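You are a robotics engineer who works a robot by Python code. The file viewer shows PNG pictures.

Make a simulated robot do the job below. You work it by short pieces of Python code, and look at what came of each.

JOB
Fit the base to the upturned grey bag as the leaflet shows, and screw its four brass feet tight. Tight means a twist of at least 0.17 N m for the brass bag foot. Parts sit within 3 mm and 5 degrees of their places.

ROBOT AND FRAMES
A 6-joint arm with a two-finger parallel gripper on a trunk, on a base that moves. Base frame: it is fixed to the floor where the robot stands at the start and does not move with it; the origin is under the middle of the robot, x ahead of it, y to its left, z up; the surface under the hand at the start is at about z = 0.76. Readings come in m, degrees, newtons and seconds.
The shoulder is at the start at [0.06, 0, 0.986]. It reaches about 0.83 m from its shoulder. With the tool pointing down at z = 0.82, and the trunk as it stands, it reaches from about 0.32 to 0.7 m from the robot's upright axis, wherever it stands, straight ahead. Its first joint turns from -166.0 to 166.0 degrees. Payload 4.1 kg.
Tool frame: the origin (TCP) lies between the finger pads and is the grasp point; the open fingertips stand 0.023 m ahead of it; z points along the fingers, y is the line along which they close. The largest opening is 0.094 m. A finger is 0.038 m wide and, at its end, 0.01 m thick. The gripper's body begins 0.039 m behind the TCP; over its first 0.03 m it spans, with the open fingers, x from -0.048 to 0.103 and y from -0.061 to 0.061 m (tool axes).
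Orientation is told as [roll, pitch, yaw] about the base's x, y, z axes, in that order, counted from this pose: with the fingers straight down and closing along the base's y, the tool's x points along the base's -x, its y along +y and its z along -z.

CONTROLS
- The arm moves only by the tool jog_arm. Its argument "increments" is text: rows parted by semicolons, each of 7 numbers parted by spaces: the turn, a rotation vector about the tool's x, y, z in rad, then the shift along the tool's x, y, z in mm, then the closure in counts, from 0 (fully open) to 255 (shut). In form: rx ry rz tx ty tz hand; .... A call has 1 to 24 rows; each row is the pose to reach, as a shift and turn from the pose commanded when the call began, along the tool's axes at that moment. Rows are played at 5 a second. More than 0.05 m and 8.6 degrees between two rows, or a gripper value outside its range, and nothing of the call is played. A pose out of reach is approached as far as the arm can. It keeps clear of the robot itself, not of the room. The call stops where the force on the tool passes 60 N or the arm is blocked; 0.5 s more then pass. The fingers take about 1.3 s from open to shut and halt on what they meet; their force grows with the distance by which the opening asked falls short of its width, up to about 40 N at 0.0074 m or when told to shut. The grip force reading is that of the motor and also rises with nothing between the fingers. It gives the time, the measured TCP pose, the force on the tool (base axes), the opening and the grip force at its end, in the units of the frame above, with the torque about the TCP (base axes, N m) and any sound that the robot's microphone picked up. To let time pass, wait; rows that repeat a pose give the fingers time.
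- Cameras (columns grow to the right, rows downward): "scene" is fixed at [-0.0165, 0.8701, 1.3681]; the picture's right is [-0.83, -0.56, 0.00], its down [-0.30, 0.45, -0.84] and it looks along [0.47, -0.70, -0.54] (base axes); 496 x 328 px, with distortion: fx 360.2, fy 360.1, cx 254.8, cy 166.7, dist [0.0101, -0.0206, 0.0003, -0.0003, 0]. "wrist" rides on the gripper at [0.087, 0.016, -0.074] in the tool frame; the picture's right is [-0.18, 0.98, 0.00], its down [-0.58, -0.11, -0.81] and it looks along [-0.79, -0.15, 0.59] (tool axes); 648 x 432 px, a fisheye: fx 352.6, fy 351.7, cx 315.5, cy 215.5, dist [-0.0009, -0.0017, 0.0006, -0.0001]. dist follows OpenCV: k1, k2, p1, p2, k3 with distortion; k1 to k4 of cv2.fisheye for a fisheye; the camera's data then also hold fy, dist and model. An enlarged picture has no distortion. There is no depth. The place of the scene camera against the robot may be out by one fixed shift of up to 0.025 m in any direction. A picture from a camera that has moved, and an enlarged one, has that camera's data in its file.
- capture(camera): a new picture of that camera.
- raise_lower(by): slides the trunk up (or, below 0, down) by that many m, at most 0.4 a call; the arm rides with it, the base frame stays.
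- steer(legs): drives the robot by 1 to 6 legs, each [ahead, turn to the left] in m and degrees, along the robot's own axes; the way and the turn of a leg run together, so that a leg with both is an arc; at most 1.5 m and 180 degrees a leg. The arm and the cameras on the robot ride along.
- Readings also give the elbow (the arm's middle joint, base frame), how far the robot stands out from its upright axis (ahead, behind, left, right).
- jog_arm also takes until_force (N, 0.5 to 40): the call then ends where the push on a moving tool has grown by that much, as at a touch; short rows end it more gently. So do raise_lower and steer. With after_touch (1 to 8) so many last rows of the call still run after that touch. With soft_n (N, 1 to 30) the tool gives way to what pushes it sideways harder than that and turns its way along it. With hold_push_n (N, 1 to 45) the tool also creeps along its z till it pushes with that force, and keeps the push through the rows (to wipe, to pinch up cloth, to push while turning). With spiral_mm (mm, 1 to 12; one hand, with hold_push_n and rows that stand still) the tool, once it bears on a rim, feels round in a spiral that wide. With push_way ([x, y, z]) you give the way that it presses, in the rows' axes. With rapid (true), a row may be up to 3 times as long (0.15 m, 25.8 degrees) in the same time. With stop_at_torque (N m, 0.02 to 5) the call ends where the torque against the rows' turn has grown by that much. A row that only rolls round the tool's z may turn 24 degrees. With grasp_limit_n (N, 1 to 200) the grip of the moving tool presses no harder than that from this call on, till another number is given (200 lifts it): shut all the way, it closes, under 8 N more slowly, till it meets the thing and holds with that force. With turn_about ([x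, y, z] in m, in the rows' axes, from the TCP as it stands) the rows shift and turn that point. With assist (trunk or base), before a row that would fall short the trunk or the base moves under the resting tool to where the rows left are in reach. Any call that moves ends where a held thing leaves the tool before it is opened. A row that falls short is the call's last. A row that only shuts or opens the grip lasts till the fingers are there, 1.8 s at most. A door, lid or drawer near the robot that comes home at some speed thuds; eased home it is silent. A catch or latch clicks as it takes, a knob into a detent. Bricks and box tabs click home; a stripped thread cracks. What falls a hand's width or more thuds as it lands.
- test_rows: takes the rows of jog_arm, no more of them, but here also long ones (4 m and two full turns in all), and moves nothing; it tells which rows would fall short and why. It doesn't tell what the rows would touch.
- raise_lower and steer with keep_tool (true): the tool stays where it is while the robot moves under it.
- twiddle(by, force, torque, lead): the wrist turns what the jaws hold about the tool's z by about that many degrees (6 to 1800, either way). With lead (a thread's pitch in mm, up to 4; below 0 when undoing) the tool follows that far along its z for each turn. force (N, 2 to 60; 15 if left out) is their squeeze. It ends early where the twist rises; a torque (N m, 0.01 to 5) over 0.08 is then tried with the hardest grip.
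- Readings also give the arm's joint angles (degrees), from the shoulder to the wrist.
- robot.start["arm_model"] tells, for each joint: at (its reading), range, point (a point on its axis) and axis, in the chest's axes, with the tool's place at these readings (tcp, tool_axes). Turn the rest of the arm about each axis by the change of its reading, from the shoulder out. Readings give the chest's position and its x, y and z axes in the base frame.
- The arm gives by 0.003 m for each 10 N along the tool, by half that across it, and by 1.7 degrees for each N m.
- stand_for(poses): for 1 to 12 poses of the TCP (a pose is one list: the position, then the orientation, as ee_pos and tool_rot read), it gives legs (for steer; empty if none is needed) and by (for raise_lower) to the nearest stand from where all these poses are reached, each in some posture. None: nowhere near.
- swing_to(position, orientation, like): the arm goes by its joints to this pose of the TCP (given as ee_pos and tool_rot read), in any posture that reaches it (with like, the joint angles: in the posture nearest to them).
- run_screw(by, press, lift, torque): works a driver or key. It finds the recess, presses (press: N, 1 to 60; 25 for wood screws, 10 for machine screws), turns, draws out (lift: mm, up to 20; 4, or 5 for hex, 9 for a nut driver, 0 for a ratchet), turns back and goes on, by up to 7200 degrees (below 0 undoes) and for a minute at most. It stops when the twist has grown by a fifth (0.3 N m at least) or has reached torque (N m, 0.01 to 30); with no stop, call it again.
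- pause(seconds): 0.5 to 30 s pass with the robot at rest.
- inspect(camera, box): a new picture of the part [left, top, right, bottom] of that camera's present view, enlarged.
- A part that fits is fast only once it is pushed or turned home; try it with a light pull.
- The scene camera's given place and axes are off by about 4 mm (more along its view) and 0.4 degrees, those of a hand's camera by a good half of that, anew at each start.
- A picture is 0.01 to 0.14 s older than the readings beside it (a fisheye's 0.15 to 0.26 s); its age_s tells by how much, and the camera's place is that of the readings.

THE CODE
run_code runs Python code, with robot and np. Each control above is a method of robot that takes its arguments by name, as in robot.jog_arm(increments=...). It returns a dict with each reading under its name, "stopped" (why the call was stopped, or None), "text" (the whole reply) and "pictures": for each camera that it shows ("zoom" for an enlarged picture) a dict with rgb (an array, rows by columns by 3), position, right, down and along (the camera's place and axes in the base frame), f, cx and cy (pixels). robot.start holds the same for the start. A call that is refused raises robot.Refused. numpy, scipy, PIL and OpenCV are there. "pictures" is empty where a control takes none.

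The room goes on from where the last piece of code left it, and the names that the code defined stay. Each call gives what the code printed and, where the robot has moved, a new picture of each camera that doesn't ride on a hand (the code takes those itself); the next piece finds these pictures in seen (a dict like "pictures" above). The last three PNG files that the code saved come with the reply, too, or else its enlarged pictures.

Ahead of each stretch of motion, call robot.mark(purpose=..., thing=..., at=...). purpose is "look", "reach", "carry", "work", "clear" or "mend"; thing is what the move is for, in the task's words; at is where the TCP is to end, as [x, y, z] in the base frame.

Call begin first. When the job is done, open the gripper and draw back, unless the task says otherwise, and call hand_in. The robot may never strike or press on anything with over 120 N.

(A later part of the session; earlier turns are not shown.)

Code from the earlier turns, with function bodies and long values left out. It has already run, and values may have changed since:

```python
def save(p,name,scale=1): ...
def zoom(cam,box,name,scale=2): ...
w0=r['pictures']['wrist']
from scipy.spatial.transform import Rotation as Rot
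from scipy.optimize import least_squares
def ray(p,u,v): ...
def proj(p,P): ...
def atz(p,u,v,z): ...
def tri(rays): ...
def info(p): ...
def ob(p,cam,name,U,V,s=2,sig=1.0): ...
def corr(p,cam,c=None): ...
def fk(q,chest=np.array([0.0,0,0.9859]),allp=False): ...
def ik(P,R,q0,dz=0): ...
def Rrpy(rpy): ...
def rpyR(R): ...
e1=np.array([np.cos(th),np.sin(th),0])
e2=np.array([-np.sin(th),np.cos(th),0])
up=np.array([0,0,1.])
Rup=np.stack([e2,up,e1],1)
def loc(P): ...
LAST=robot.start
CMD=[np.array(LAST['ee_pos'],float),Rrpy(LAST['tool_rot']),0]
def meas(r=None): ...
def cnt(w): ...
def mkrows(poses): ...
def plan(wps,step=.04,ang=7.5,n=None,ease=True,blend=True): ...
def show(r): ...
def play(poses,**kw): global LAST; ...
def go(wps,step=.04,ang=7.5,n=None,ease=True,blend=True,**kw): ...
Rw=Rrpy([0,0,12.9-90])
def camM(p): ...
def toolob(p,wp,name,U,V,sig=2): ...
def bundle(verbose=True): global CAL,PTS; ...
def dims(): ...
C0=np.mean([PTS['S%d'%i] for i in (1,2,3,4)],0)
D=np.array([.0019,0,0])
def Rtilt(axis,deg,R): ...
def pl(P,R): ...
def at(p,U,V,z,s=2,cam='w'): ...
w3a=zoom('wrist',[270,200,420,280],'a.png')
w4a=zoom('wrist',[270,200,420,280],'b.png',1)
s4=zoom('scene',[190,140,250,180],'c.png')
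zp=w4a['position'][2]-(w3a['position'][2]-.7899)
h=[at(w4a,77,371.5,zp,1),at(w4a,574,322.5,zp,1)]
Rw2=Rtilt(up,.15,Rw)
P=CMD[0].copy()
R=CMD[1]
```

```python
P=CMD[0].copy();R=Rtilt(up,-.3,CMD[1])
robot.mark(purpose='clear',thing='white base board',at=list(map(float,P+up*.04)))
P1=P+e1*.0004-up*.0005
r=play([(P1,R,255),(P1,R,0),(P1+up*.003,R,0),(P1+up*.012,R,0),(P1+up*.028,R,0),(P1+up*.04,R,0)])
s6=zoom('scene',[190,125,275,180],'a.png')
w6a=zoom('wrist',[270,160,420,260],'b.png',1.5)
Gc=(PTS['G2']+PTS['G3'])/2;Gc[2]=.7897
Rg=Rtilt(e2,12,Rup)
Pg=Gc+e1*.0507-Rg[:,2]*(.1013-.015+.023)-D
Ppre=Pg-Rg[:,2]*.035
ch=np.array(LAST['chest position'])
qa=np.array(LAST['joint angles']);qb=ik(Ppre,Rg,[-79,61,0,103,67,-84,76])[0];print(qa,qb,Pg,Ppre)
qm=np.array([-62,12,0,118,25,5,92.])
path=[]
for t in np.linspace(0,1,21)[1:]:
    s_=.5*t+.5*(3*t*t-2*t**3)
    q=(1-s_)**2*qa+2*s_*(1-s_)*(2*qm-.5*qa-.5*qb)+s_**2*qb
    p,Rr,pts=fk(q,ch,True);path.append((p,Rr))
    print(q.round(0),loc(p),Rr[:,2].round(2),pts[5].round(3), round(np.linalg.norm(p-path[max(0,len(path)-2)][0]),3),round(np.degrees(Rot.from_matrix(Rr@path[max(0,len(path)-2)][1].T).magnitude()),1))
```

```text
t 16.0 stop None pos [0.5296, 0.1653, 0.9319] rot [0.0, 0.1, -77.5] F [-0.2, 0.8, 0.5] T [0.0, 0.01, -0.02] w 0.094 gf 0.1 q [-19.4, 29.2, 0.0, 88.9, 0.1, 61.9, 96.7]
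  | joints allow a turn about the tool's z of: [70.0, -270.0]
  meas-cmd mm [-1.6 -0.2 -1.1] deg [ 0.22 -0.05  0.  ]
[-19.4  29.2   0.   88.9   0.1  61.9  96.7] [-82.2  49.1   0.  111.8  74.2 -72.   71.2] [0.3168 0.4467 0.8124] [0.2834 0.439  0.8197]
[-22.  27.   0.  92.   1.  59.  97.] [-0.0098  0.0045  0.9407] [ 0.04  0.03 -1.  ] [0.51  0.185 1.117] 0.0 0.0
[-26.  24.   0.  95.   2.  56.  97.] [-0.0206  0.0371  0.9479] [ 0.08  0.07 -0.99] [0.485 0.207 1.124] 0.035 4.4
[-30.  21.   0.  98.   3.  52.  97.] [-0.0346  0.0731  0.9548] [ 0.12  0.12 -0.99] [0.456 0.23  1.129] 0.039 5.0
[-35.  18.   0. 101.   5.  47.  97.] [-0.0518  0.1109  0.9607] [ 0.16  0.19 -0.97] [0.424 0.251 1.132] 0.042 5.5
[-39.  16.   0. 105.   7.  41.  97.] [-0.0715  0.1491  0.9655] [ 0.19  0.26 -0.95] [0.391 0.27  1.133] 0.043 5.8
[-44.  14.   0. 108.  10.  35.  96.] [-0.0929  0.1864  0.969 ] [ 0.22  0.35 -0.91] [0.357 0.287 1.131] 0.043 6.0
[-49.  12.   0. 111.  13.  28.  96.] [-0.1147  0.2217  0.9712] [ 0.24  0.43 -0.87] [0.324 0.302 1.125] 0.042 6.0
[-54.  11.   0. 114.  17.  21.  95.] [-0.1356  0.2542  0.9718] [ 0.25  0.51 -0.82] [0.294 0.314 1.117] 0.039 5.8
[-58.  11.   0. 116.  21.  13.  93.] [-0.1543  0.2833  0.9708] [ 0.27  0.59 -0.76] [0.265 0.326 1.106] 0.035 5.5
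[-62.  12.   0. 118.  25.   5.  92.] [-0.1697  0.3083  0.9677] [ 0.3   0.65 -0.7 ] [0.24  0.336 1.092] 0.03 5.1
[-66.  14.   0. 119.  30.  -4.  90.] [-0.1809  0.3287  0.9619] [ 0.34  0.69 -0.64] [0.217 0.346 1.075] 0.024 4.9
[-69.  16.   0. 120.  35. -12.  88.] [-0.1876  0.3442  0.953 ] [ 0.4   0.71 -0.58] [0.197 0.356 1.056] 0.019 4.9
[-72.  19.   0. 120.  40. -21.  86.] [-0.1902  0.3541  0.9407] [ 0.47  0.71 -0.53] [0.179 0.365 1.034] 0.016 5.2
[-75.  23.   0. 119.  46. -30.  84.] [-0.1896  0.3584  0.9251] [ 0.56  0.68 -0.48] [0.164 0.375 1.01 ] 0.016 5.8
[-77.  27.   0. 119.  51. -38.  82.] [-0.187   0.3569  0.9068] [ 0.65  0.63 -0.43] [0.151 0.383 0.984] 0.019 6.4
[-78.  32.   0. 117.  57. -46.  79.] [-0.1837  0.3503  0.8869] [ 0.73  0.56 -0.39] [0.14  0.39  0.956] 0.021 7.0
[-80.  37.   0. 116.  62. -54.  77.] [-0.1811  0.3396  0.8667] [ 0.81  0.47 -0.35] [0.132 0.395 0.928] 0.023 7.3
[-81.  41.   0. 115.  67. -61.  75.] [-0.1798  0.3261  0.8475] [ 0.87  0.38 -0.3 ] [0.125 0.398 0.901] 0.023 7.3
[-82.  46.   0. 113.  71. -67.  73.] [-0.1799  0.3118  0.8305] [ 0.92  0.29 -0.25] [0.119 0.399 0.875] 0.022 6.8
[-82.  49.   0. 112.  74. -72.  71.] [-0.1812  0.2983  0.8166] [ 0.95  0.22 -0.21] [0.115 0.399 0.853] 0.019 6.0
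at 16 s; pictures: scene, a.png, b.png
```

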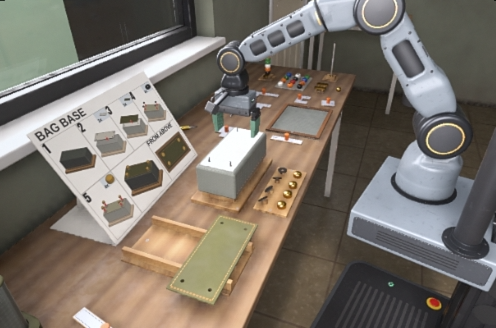

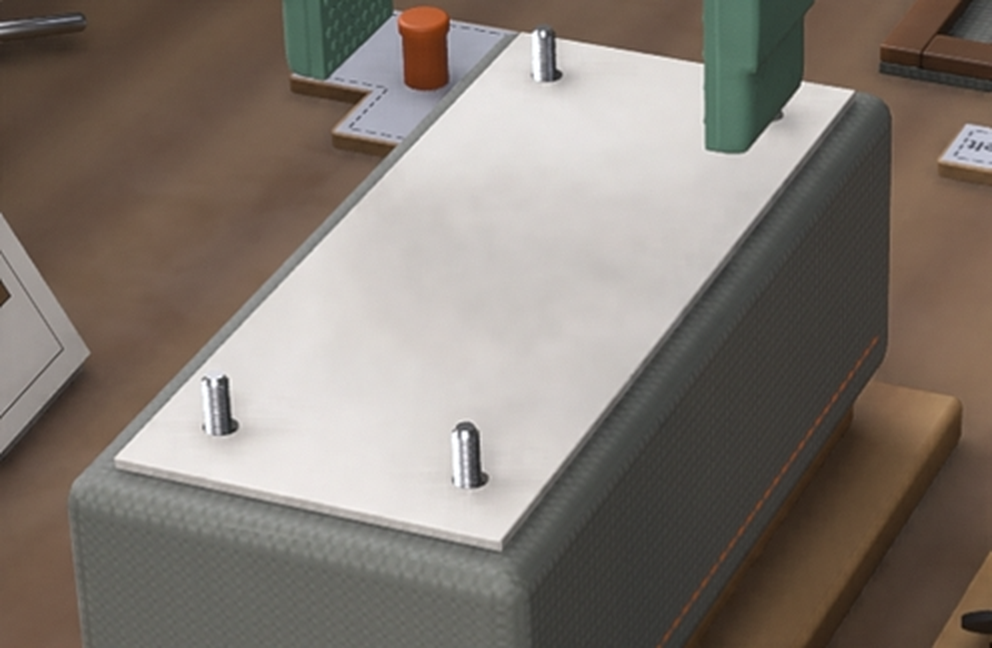

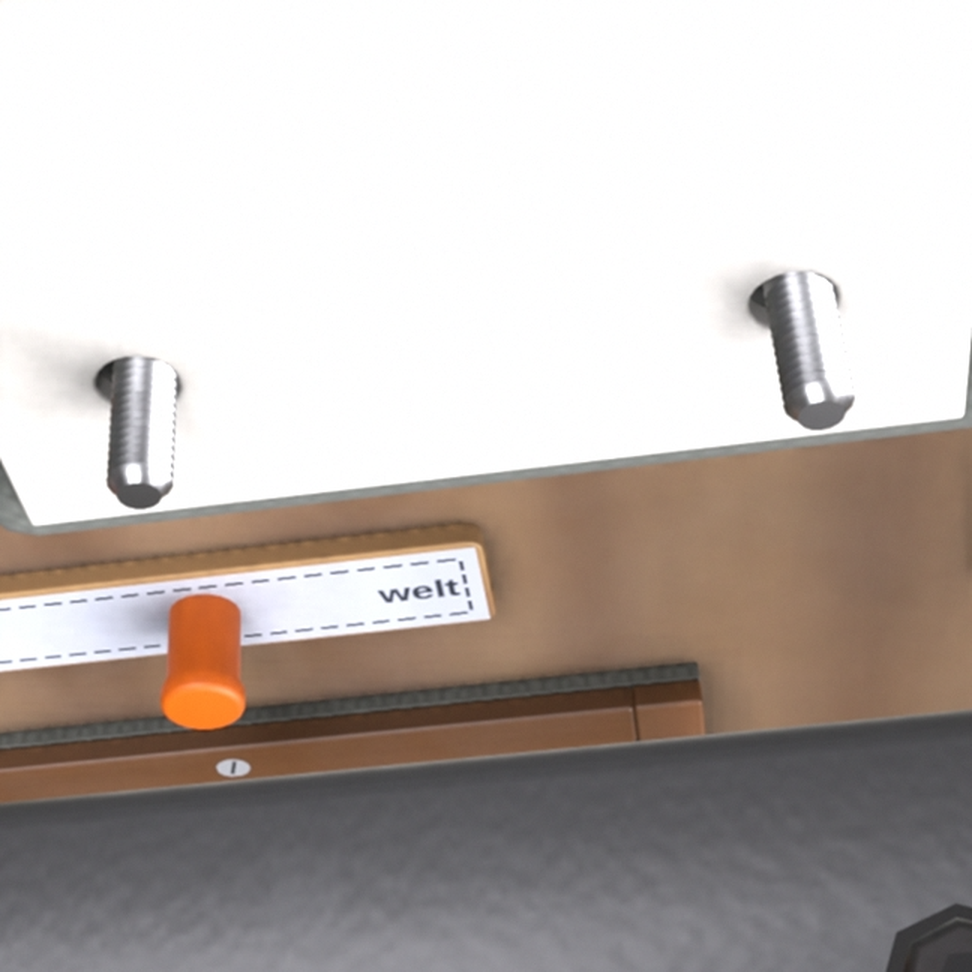

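```python
def jpath(qa,qm,qb,Pend,Rend,gend,n=20,verbose=False):
    ch=np.array(LAST['chest position']);out=[]
    pa,Ra=fk(qa,ch);pb,Rb=fk(qb,ch)
    dpa,dpb=CMD[0]-pa,Pend-pb;dra,drb=Rot.from_matrix(CMD[1]@Ra.T).as_rotvec(),Rot.from_matrix(Rend@Rb.T).as_rotvec()
    prev=CMD
    for t in np.linspace(0,1,n+1)[1:]:
        s_=.5*t+.5*(3*t*t-2*t**3)
        q=(1-s_)**2*qa+2*s_*(1-s_)*(2*qm-.5*qa-.5*qb)+s_**2*qb
        p,Rr=fk(q,ch);p=p+(1-s_)*dpa+s_*dpb;Rr=Rot.from_matrix(Rot.from_rotvec((1-s_)*dra+s_*drb).as_matrix()@Rr).as_matrix()
        out.append((p,Rr,CMD[2]+(gend-CMD[2])*min(1,s_*1.3)))
        if verbose: print(q.round(0),loc(p),loc(p+Rr[:,2]*.023),round(np.linalg.norm(p-prev[0]),3),round(np.degrees(Rot.from_matrix(Rr@prev[1].T).magnitude()),1))
        prev=out[-1]
    return out
pth=jpath(qa,np.array([-57,14,0,119,25,5,92.]),qb,Ppre,Rg,cnt(.06),verbose=True)
print(robot.test_rows(increments=mkrows(pth)))
Pp=C0-e1*.061-D
print(robot.test_rows(increments=mkrows(pth+[(Pg,Rg,0),(Pg+up*.11,Rup,0),(Pp,Rup,0),(Pp-e1*.025,Rup,0)])))
```

```text
[-22.  27.   0.  92.   1.  59.  97.] [-0.0087  0.0002  0.9375] [-0.0079  0.0006  0.9145] 0.024 3.0
[-25.  24.   0.  95.   2.  56.  97.] [-0.0187  0.0273  0.9419] [-0.017   0.0283  0.919 ] 0.029 3.7
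[-28.  22.   0.  98.   3.  52.  97.] [-0.0312  0.0577  0.9458] [-0.0283  0.0595  0.923 ] 0.033 4.3
[-32.  19.   0. 102.   5.  47.  97.] [-0.0459  0.0902  0.9487] [-0.0418  0.0931  0.9263] 0.036 4.8
[-36.  17.   0. 106.   7.  41.  97.] [-0.0622  0.1237  0.9506] [-0.057   0.1279  0.9286] 0.037 5.1
[-40.  15.   0. 109.  10.  35.  96.] [-0.0795  0.1572  0.9515] [-0.0732  0.163   0.9301] 0.038 5.4
[-45.  14.   0. 112.  13.  28.  96.] [-0.097   0.1898  0.9513] [-0.0897  0.1972  0.9308] 0.037 5.5
[-49.  13.   0. 115.  17.  21.  95.] [-0.1137  0.2208  0.9502] [-0.1054  0.2297  0.9307] 0.035 5.4
[-53.  13.   0. 117.  21.  13.  93.] [-0.1288  0.2492  0.9479] [-0.1194  0.2595  0.9296] 0.032 5.3
[-57.  14.   0. 119.  25.   5.  92.] [-0.1415  0.2745  0.9443] [-0.1309  0.2859  0.9273] 0.028 5.1
[-61.  16.   0. 120.  30.  -4.  90.] [-0.1512  0.2959  0.9388] [-0.1394  0.308   0.9232] 0.024 5.0
[-64.  18.   0. 121.  35. -12.  88.] [-0.158   0.313   0.9311] [-0.1447  0.3252  0.9168] 0.02 5.0
[-68.  21.   0. 121.  40. -21.  86.] [-0.1621  0.3252  0.9209] [-0.1472  0.337   0.9079] 0.016 5.2
[-71.  25.   0. 120.  46. -30.  84.] [-0.1643  0.3324  0.9081] [-0.1478  0.3433  0.8964] 0.015 5.6
[-73.  29.   0. 119.  51. -38.  82.] [-0.1657  0.3347  0.8933] [-0.1476  0.3441  0.8827] 0.015 6.1
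[-76.  33.   0. 118.  57. -46.  79.] [-0.1671  0.3324  0.8772] [-0.1475  0.34    0.8677] 0.016 6.5
[-78.  38.   0. 116.  62. -54.  77.] [-0.1693  0.3264  0.8608] [-0.1486  0.332   0.8525] 0.018 6.8
[-80.  42.   0. 115.  67. -61.  75.] [-0.1726  0.318   0.8452] [-0.151   0.3215  0.8381] 0.018 6.7
[-81.  46.   0. 113.  71. -67.  73.] [-0.1769  0.3085  0.8312] [-0.1547  0.3101  0.8253] 0.017 6.3
[-82.  49.   0. 112.  74. -72.  71.] [-0.1816  0.2994  0.8197] [-0.1591  0.2994  0.8149] 0.015 5.5
{'stopped': None, 'text': 'every row is in reach', 'every row is in reach': '', 'pictures': {}}
{'stopped': None, 'text': 'every row is in reach', 'every row is in reach': '', 'pictures': {}}
at 16 s; pictures: scene
```

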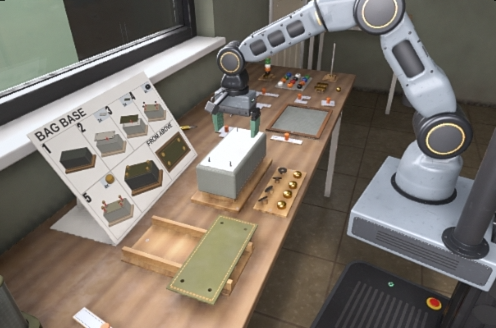

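```python
robot.mark(purpose='reach',thing='green base panel',at=list(map(float,Pg)))
r=play(pth)
w7=robot.capture(camera='wrist')['pictures']['wrist'];save(w7,'a.png',2);info(w7)
s7=zoom('scene',[200,200,340,300],'b.png')
```

```text
t 20.5 stop None pos [0.2827, 0.4393, 0.8214] rot [77.8, 0.5, -77.1] F [0.3, 0.4, 0.2] T [-0.01, -0.02, 0.05] w 0.0604 gf 0.0 q [-82.3, 47.8, 0.0, 112.4, 74.5, -71.6, 70.9]
  | joints allow a turn about the tool's z of: [100.0, -240.0]
  meas-cmd mm [-0.7  0.3  1.7] deg [0.44 0.31 0.  ]
{'position': array([0.197 , 0.5083, 0.8544]), 'right': array([ 0.2462, -0.1393,  0.9592]), 'down': array([-0.6604, -0.7485,  0.0607]), 'along': array([ 0.7095, -0.6483, -0.2762]), 'f': 352.6, 'cx': 315.5, 'cy': 215.5, 'fy': 351.7, 'dist': array([-0.0009, -0.0017,  0.0006, -0.0001]), 'model': 'fisheye', 'age_s': 0.228, 'rgb': (432, 648, 3)}
at 20 s; pictures: scene, a.png, b.png
```

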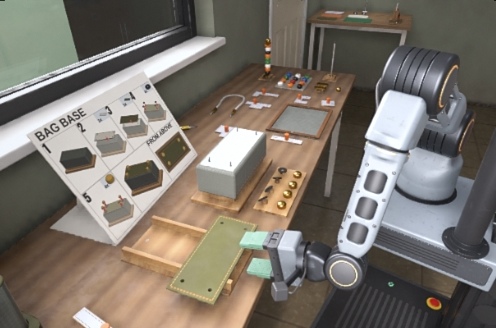

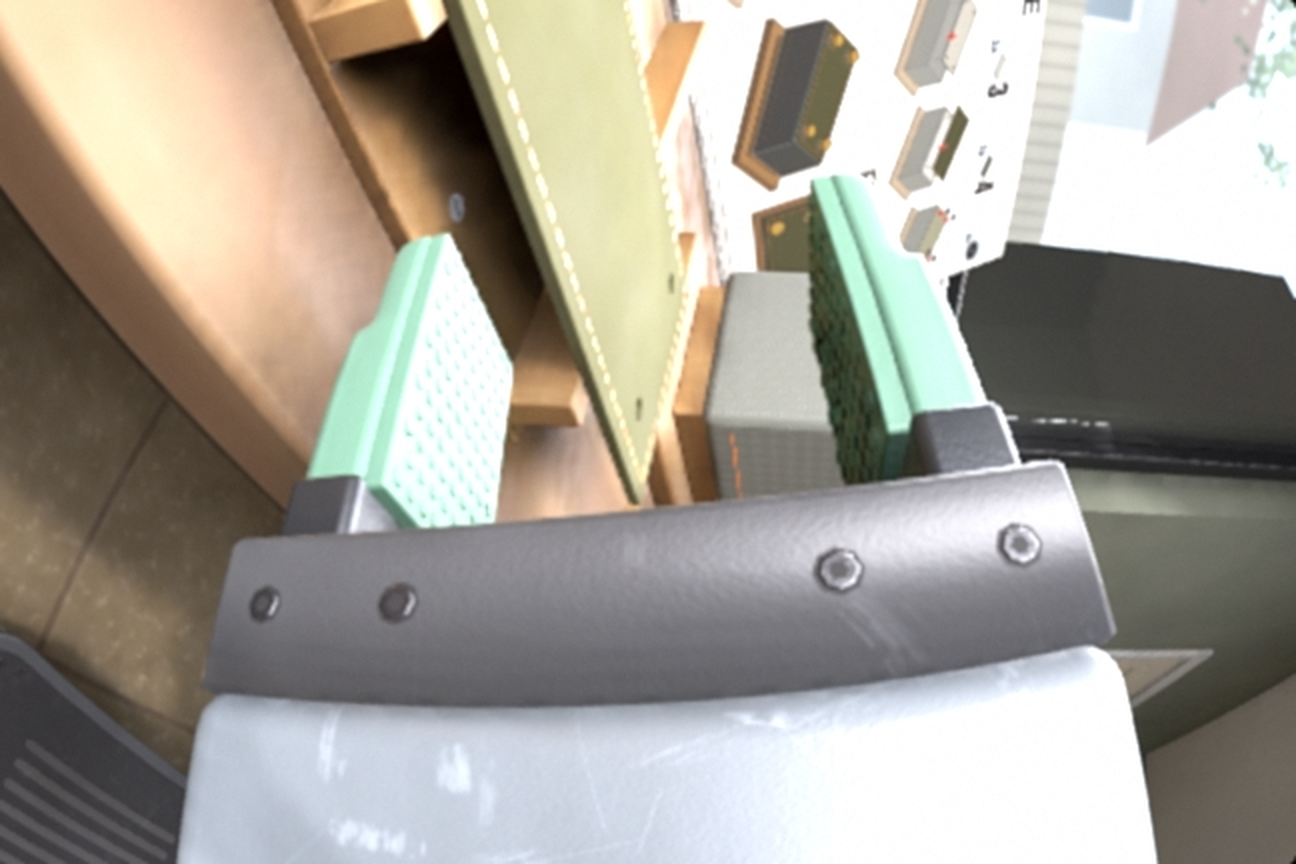

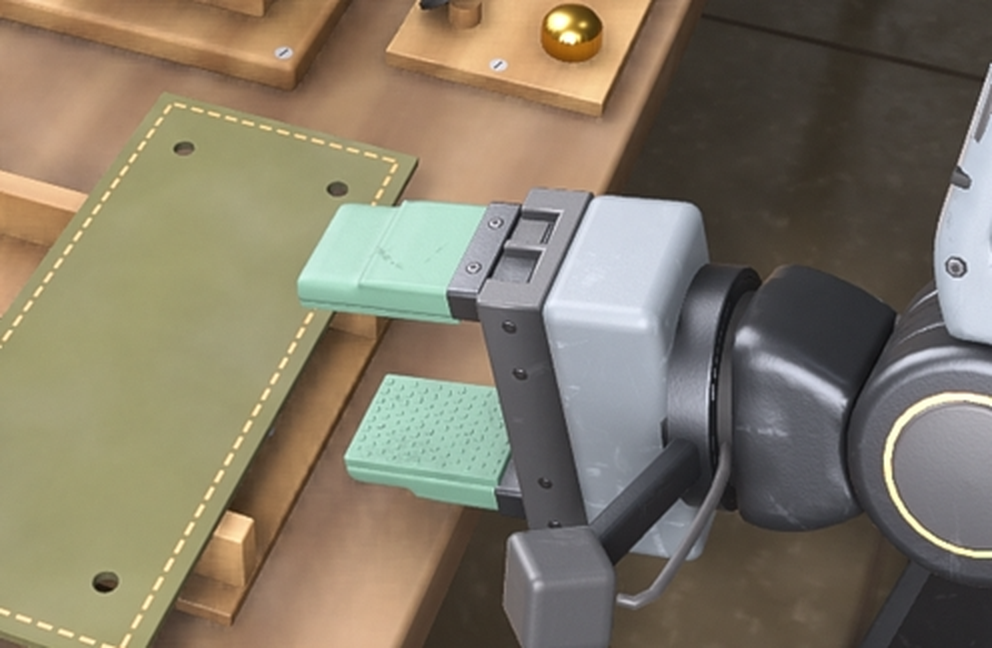

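```python
print(proj(corr(w7,'w'),[PTS['GC2'],PTS['G2'],PTS['G1']])*2)
r=go([(Pg-up*.001,Rg,None)],step=.008,until_force=6)
w8=robot.capture(camera='wrist')['pictures']['wrist'];save(w8,'a.png',2)
s8=zoom('scene',[200,200,340,300],'b.png')
```

```text
[[641.212  501.1567]
 [640.0714 404.4322]
 [671.7094 278.4968]]
t 22.5 stop None pos [0.3151, 0.4451, 0.8141] rot [77.7, 0.5, -77.0] F [1.0, -0.1, -0.2] T [0.01, 0.03, -0.01] w 0.0604 gf 0.0 q [-77.9, 50.2, 0.0, 109.1, 70.5, -69.8, 70.5]
  | joints allow a turn about the tool's z of: [100.0, -240.0]
  meas-cmd mm [-1.7 -1.6  2.7] deg [0.42 0.4  0.1 ]
at 22 s; pictures: scene, a.png, b.png
```

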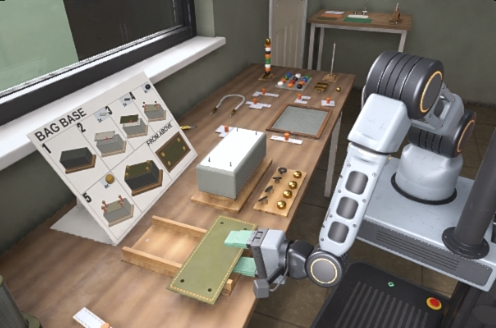

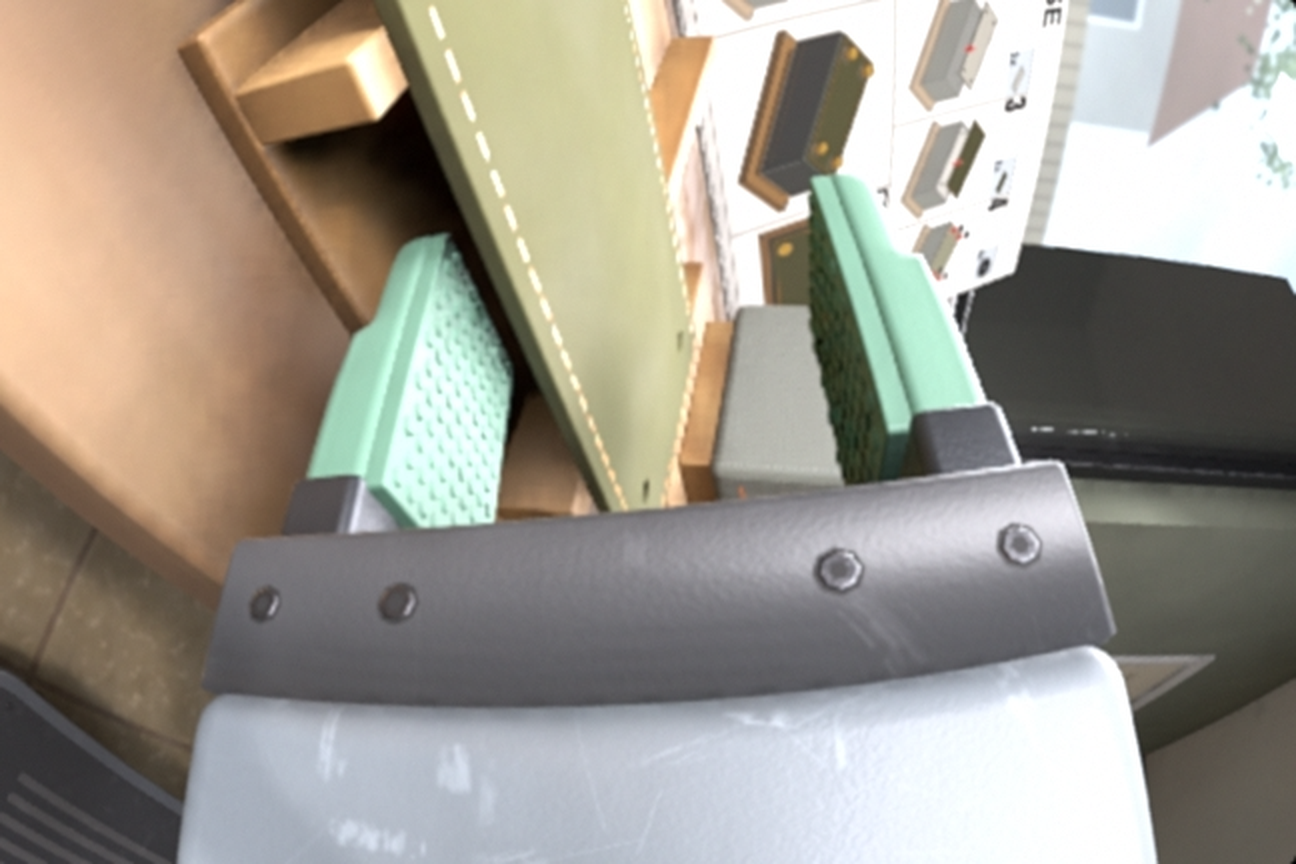

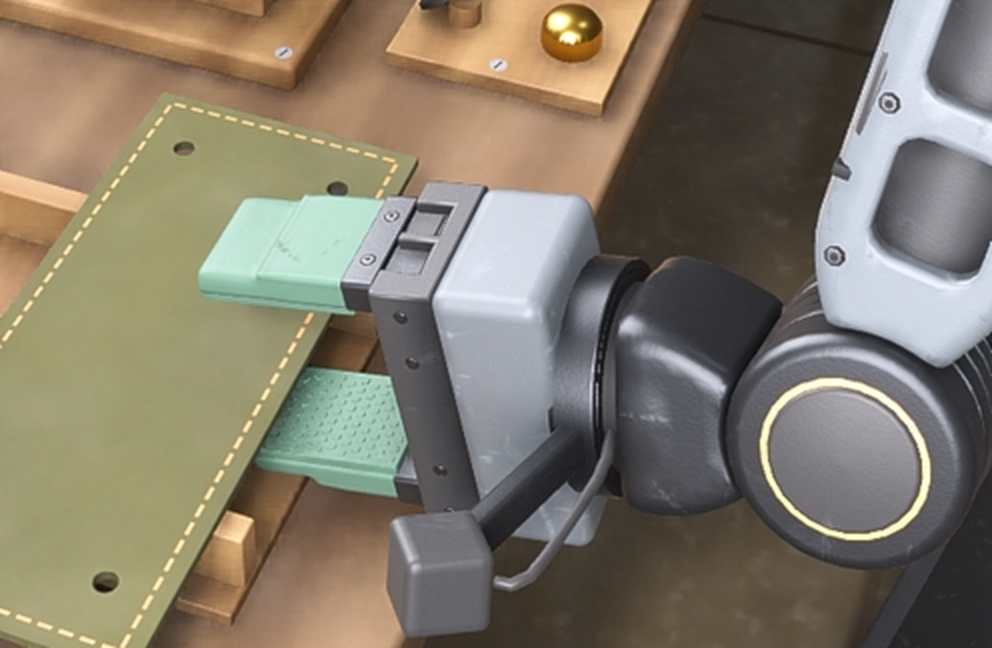

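```python
P=CMD[0]+Rg[:,2]*.004;Rg2=Rtilt(e1,-.4,Rg)
gs=[cnt(w) for w in (.059,.054,.047,.04,.033,.026,.019,.012,.006)]+[255]
r=play([(P,Rg2,g) for g in gs],grasp_limit_n=200)
w8=robot.capture(camera='wrist')['pictures']['wrist'];save(w8,'a.png',2)
s8=zoom('scene',[160,200,300,310],'b.png')
```

```text
t 25.2 stop None pos [0.3195, 0.4482, 0.8124] rot [78.0, -0.1, -77.1] F [-0.2, 0.5, -0.3] T [0.07, -0.01, 0.03] w 0.0032 gf 40.0 q [-77.5, 50.6, 0.0, 108.5, 70.1, -69.8, 69.9]
  | mean force: [0.0, -0.04, -0.05] | joints allow a turn about the tool's z of: [100.0, -240.0]
  meas-cmd mm [-1.1  0.6  1.8] deg [ 0.29  0.07 -0.  ]
at 25 s; pictures: scene, a.png, b.png
```

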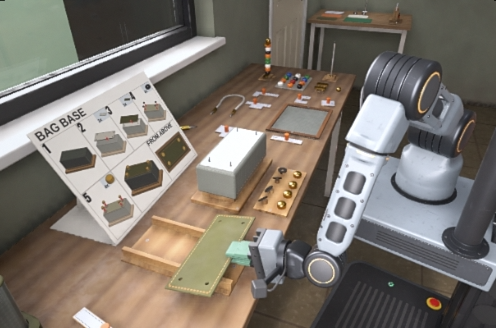

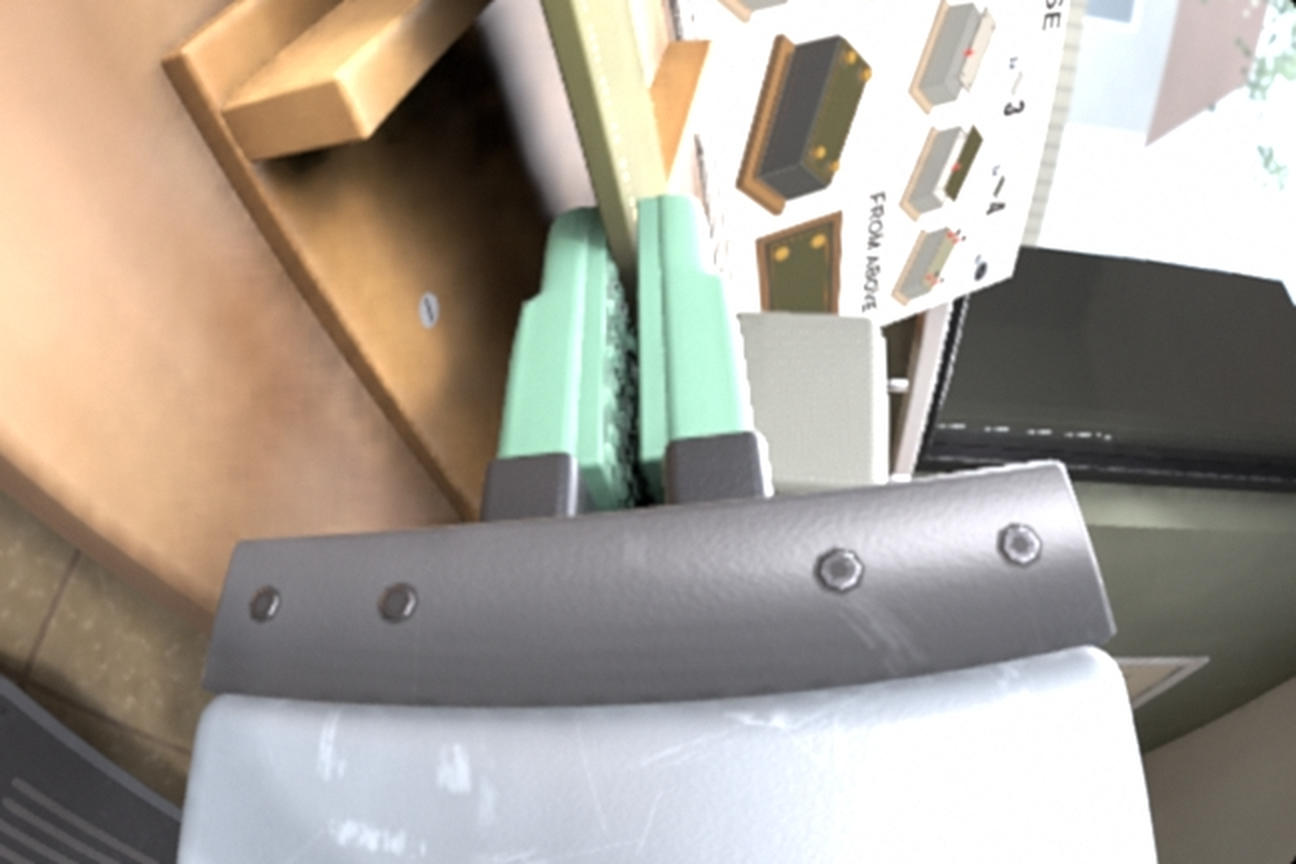

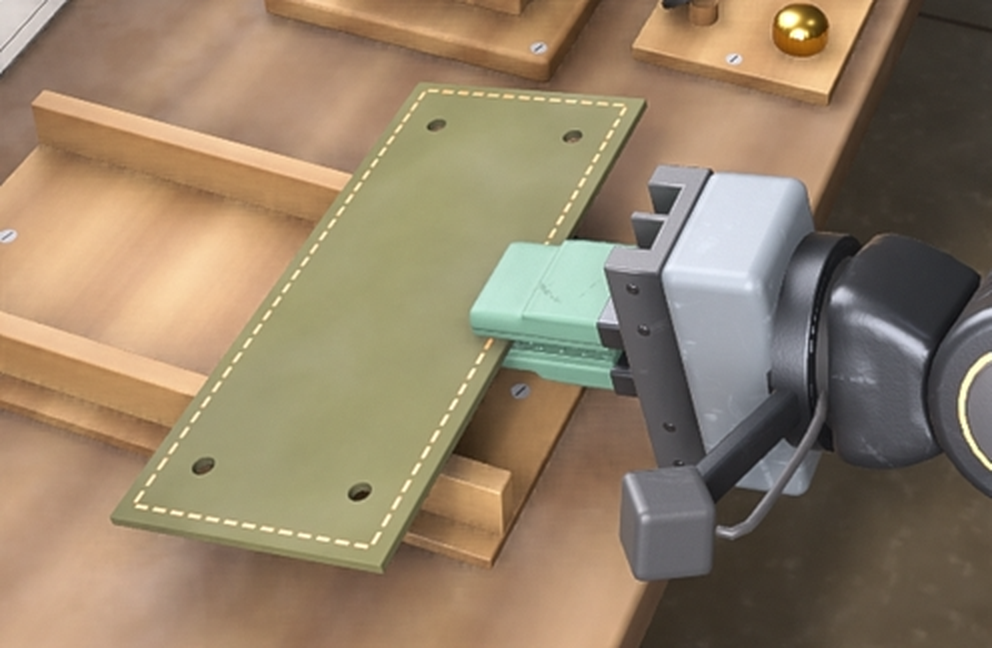

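```python
GM={'H1':(.0299,-.0896),'H2':(-.0299,-.0896),'H3':(.0299,.0896),'H4':(-.0299,.0896),'C1':(.0506,-.1154),'C2':(-.0506,-.1154),'C3':(.0506,.1154),'C4':(-.0506,.1154)}
E=np.stack([e1,e2,up],1)
def fitpanel(obs,x0,prior):
    def pts(x,n): return np.r_[C0[:2],0]+E@(x[:3]+Rot.from_rotvec(np.radians(x[3:])).apply(np.r_[GM[n],0]))
    def f(x):
        r=[]
        for p,cam,n,U,V,s in obs: r+=list((proj(corr(p,cam),pts(x,n))[0]-[(U+.5)/s-.5,(V+.5)/s-.5])/(.5 if n[0]=='H' else 1))
        return np.r_[r,(x-x0)/prior]
    s=least_squares(f,x0,x_scale=[.001]*3+[.5]*3);print('pose',s.x,'sd',np.sqrt(np.diag(np.linalg.inv(s.jac.T@s.jac))),'rms',np.sqrt(np.mean(s.fun**2)))
    return s.x
x=fitpanel([(s8,'s',n,U,V,2) for n,(U,V) in dict(H1=(436,125),H2=(572,136),H3=(203,465.5),H4=(359,491.5),C1=(418,82),C2=(647,98),C3=(111,518),C4=(383,568)).items()],np.array([-.09,.299,.80,0,12,0]),np.array([.01,.01,.002,.3,1,3]))
Gnow=np.r_[C0[:2],0]+E@x[:3]
Gt=CMD[1].T@(Gnow-CMD[0]-np.array([-.001,0,.002]));print('panel in tool',Gt)
Rl=Rtilt(up,-x[5],Rtilt(e1,-.3,Rup))
T=np.r_[C0[:2],.895]-Rl@Gt;print(T)
P=CMD[0].copy()
pth=plan([(P+up*.03,Rtilt(e2,9,Rl),255),(np.r_[(P-e2*.035+e1*.012)[:2],.915],Rl,255),(T+up*.018+e2*.02-e1*.007,Rl,255),(T,Rl,255)],step=.022)
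t=robot.test_rows(increments=mkrows(pth))['text'];print(len(pth),t)
if t.startswith('every'):
    robot.mark(purpose='carry',thing='green base panel',at=list(map(float,T-up*.009)))
    r=play(pth)
    w9=robot.capture(camera='wrist')['pictures']['wrist'];save(w9,'a.png',2)
    s9a=zoom('scene',[190,140,250,180],'b.png')
    s9b=zoom('scene',[220,112,280,152],'c.png')
```

```text
pose [-0.0843  0.299   0.8016 -0.2096 11.8004  0.3892] sd [0.0007 0.0011 0.0013 0.1652 0.3186 0.1238] rms 0.6176046334262941
panel in tool [-0.0006  0.0018  0.0611]
[0.4675 0.175  0.8932]
20 every row is in reach
t 29.6 stop None pos [0.467, 0.1758, 0.8943] rot [89.7, 0.0, -77.5] F [-0.1, -0.7, -0.1] T [0.01, 0.02, 0.04] w 0.0032 gf 39.3 q [-30.3, 32.5, 0.0, 141.3, 17.9, -83.8, 88.0]
  | joints allow a turn about the tool's z of: [80.0, -260.0]
  meas-cmd mm [-0.5  0.8  1.1] deg [ 0.23  0.36 -0.01]
at 30 s; pictures: scene, a.png, b.png, c.png
```

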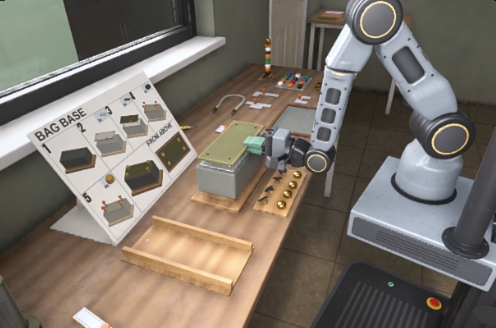

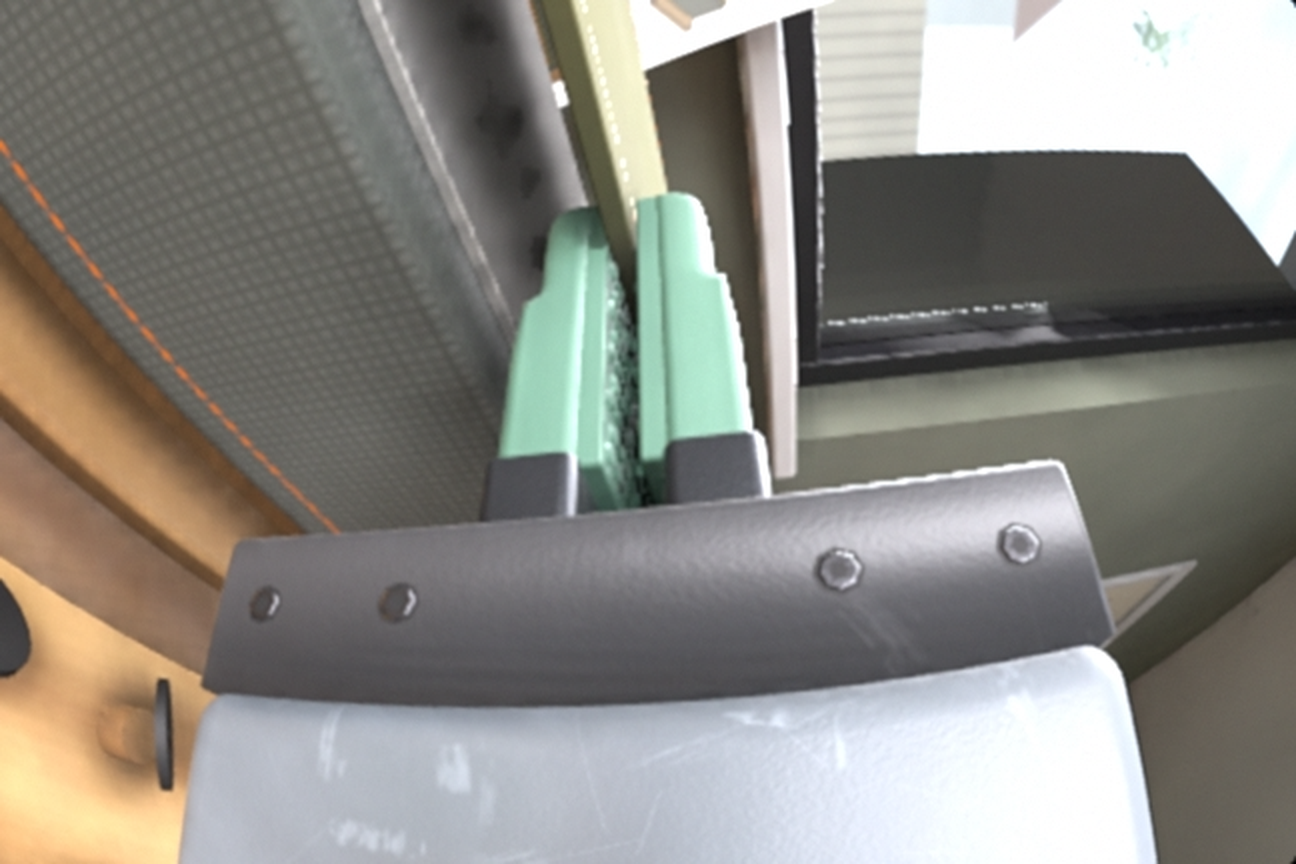

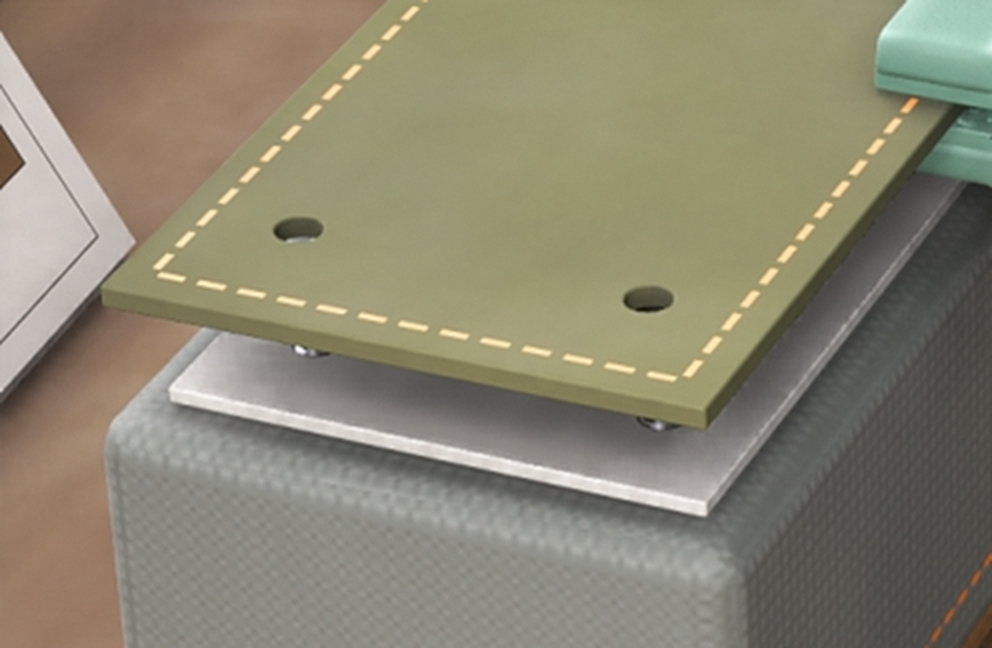

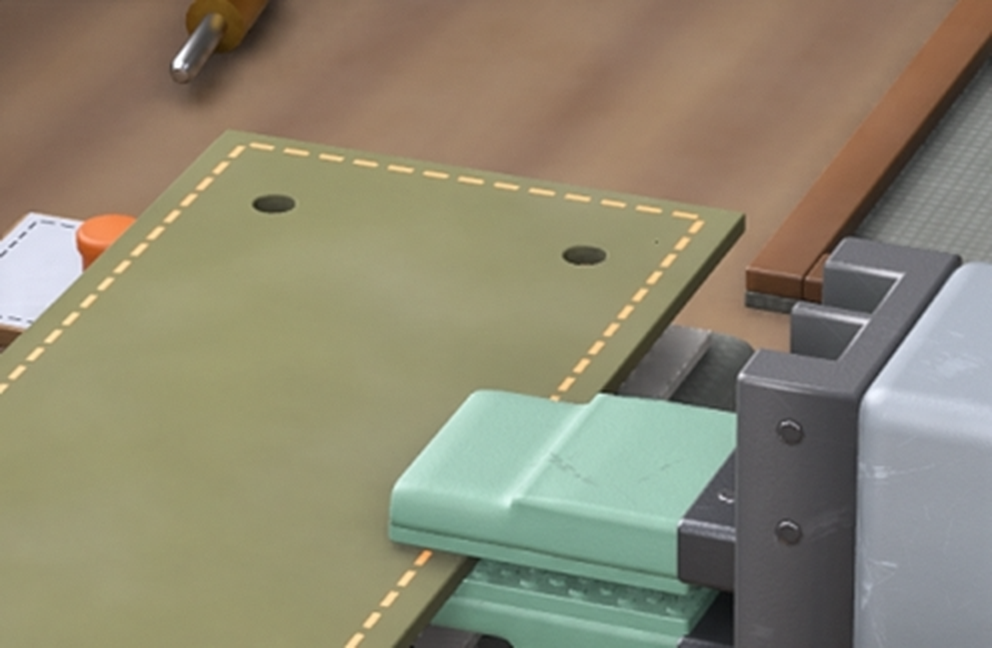

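```python
w9a=zoom('wrist',[175,0,345,110],'a.png',2)
gobs=[(s9a,'s','H3',298.5,230,2),(s9a,'s','H4',648.5,299.5,2),(s9a,'s','C3',102,288,2),(s9a,'s','C4',706,410,2),(s9b,'s','H1',273.5,203.5,2),(s9b,'s','H2',584,255.5,2),(s9b,'s','C1',227,129,2),(s9b,'s','C2',746,214,2)]
for z in (.893,.894,.895):
    x=fitpanel(gobs,np.array([0,0,z,0,.3,0]),np.array([.01,.01,.00005,.3,1,3]))
```

```text
pose [ 0.0013 -0.0012  0.893  -0.322   0.334  -0.2014] sd [0.0001 0.0002 0.     0.0524 0.1385 0.0489] rms 0.6030561203748432
pose [ 0.0005  0.0005  0.894  -0.2538  0.3421 -0.1547] sd [0.0001 0.0002 0.     0.0522 0.1381 0.0487] rms 0.48341320213211453
pose [-0.0002  0.0021  0.895  -0.1856  0.3501 -0.1079] sd [0.0001 0.0002 0.     0.0521 0.1377 0.0486] rms 0.479074921043058
at 30 s; pictures: a.png
```

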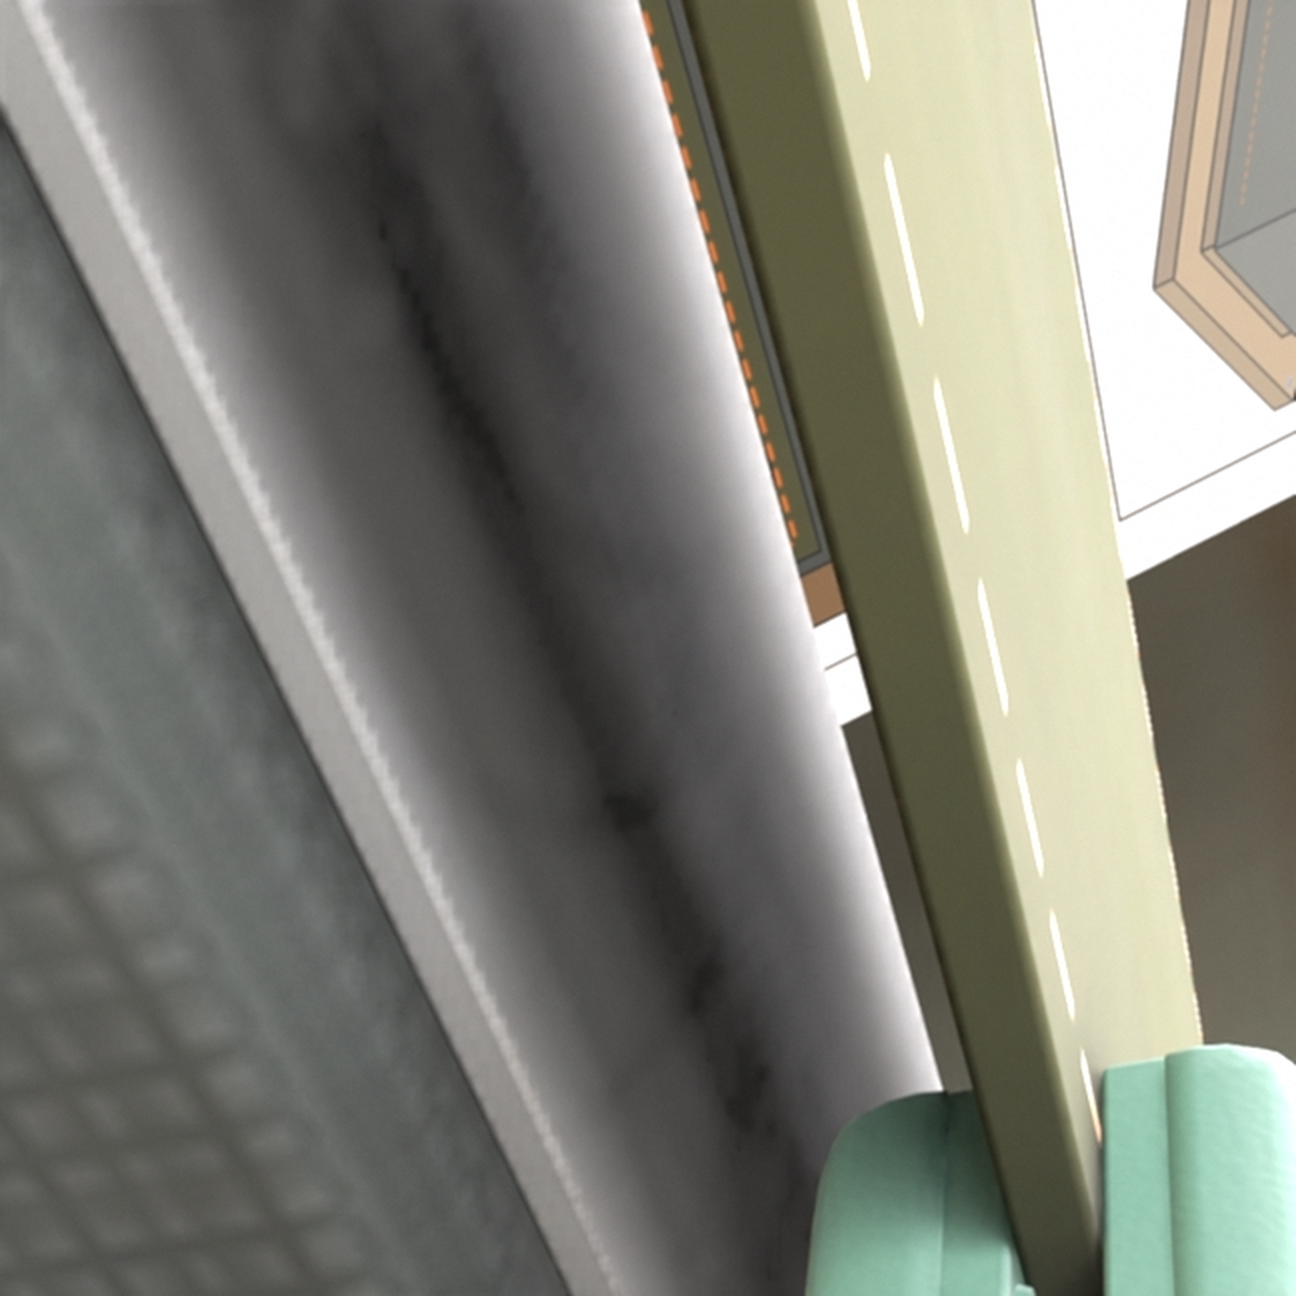

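```python
def ate1(p,U,V,a,s=2):
    o,d=ray(corr(p,'w'),(U+.5)/s-.5,(V+.5)/s-.5);t=(a-(o-C0)@e1)/(d@e1);return loc(o+t*d)
for nm,pp,a in [('white near bot',[(3,110),(570,1294)],-.0461),('white near top',[(32,2),(617,1294)],-.0461),('white far top',[(637,2),(942,1088)],.0451),('green near bot',[(682,2),(1018,1280)],-.050),('green near top',[(805,2),(1097,1240)],-.050),('green far top',[(1030,2),(1201,1040)],.0512)]:
    print(nm,[ate1(w9a,U,V,a) for U,V in pp])
print('finger',ate1(w9a,808,1290,-.05),loc(at(s9a,169,388,.8722,cam='s')),loc(at(s9a,707,502,.8722,cam='s')))
```

```text
white near bot [array([-0.0461,  0.067 ,  0.8688]), array([-0.0461,  0.0163,  0.8686])]
white near top [array([-0.0461,  0.0694,  0.8713]), array([-0.0461,  0.0158,  0.871 ])]
white far top [array([0.0451, 0.0445, 0.8712]), array([ 0.0451, -0.0392,  0.8713])]
green near bot [array([-0.05  ,  0.0665,  0.8923]), array([-0.05  ,  0.0162,  0.892 ])]
green near top [array([-0.05  ,  0.0658,  0.8959]), array([-0.05  ,  0.0179,  0.8962])]
green far top [array([0.0512, 0.0383, 0.8958]), array([ 0.0512, -0.0428,  0.8957])]
finger [-0.05    0.0175  0.8818] [0.0453 0.109  0.8722] [-0.0462  0.1088  0.8722]
at 30 s; pictures: none, as the robot has not moved
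```

```python
Rm=camM(w9)@camM(w0).T;tm=np.array(w9['position'])-Rm@np.array(w0['position'])
print('screws pred',proj(corr(s9b,'s'),[Rm@PTS['B1']+tm,Rm@PTS['B2']+tm])*2+.5)
Rm=camM(w8)@camM(w0).T;tm=np.array(w8['position'])-Rm@np.array(w0['position'])
print('screws pred pick',proj(corr(s8,'s'),[Rm@PTS['B%d'%i]+tm for i in (1,2,3)])*2+.5)
for n,(U,V) in dict(S3=(221,427),S4=(470,480),S1=(547,76)).items():
    o,d=ray(corr(s6,'s'),U/2-.25,V/2-.25);P_,e=tri([(o,d),(PTS[n],up)]);print(n,P_,e)
print(proj(corr(s6,'s'),[PTS['S3'],PTS['S4'],PTS['S1']])*2+.5)
w9b=zoom('wrist',[0,0,480,30],'a.png',2);info(w9b)
w9c=zoom('wrist',[0,280,130,410],'b.png',1.5)
```

```text
screws pred [[794.8943 424.6285]
 [793.7193 525.9481]]
screws pred pick [[628.145  292.413 ]
 [639.3687 334.0322]
 [665.1731 430.9055]]
S3 [0.5362 0.2816 0.8721] [np.float64(0.00013692488668959728), np.float64(0.00013692488668952396)]
S4 [0.478  0.2683 0.8719] [np.float64(0.0001791152963528568), np.float64(0.00017911529635297624)]
S1 [0.5761 0.1069 0.8725] [np.float64(0.0002940968764710146), np.float64(0.0002940968764711289)]
[[215.3085 373.4282]
 [465.8427 425.4818]
 [543.1556  29.3774]]
{'position': array([0.3761, 0.2436, 0.9111]), 'right': array([ 0.0437, -0.1787,  0.983 ]), 'down': array([-0.6625, -0.7416, -0.1054]), 'along': array([ 0.7478, -0.6466, -0.1508]), 'f': 300.0, 'cx': 471.3, 'cy': 574.3, 'age_s': 0.226, 'rgb': (648, 648, 3)}
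at 30 s; pictures: a.png, b.png
```

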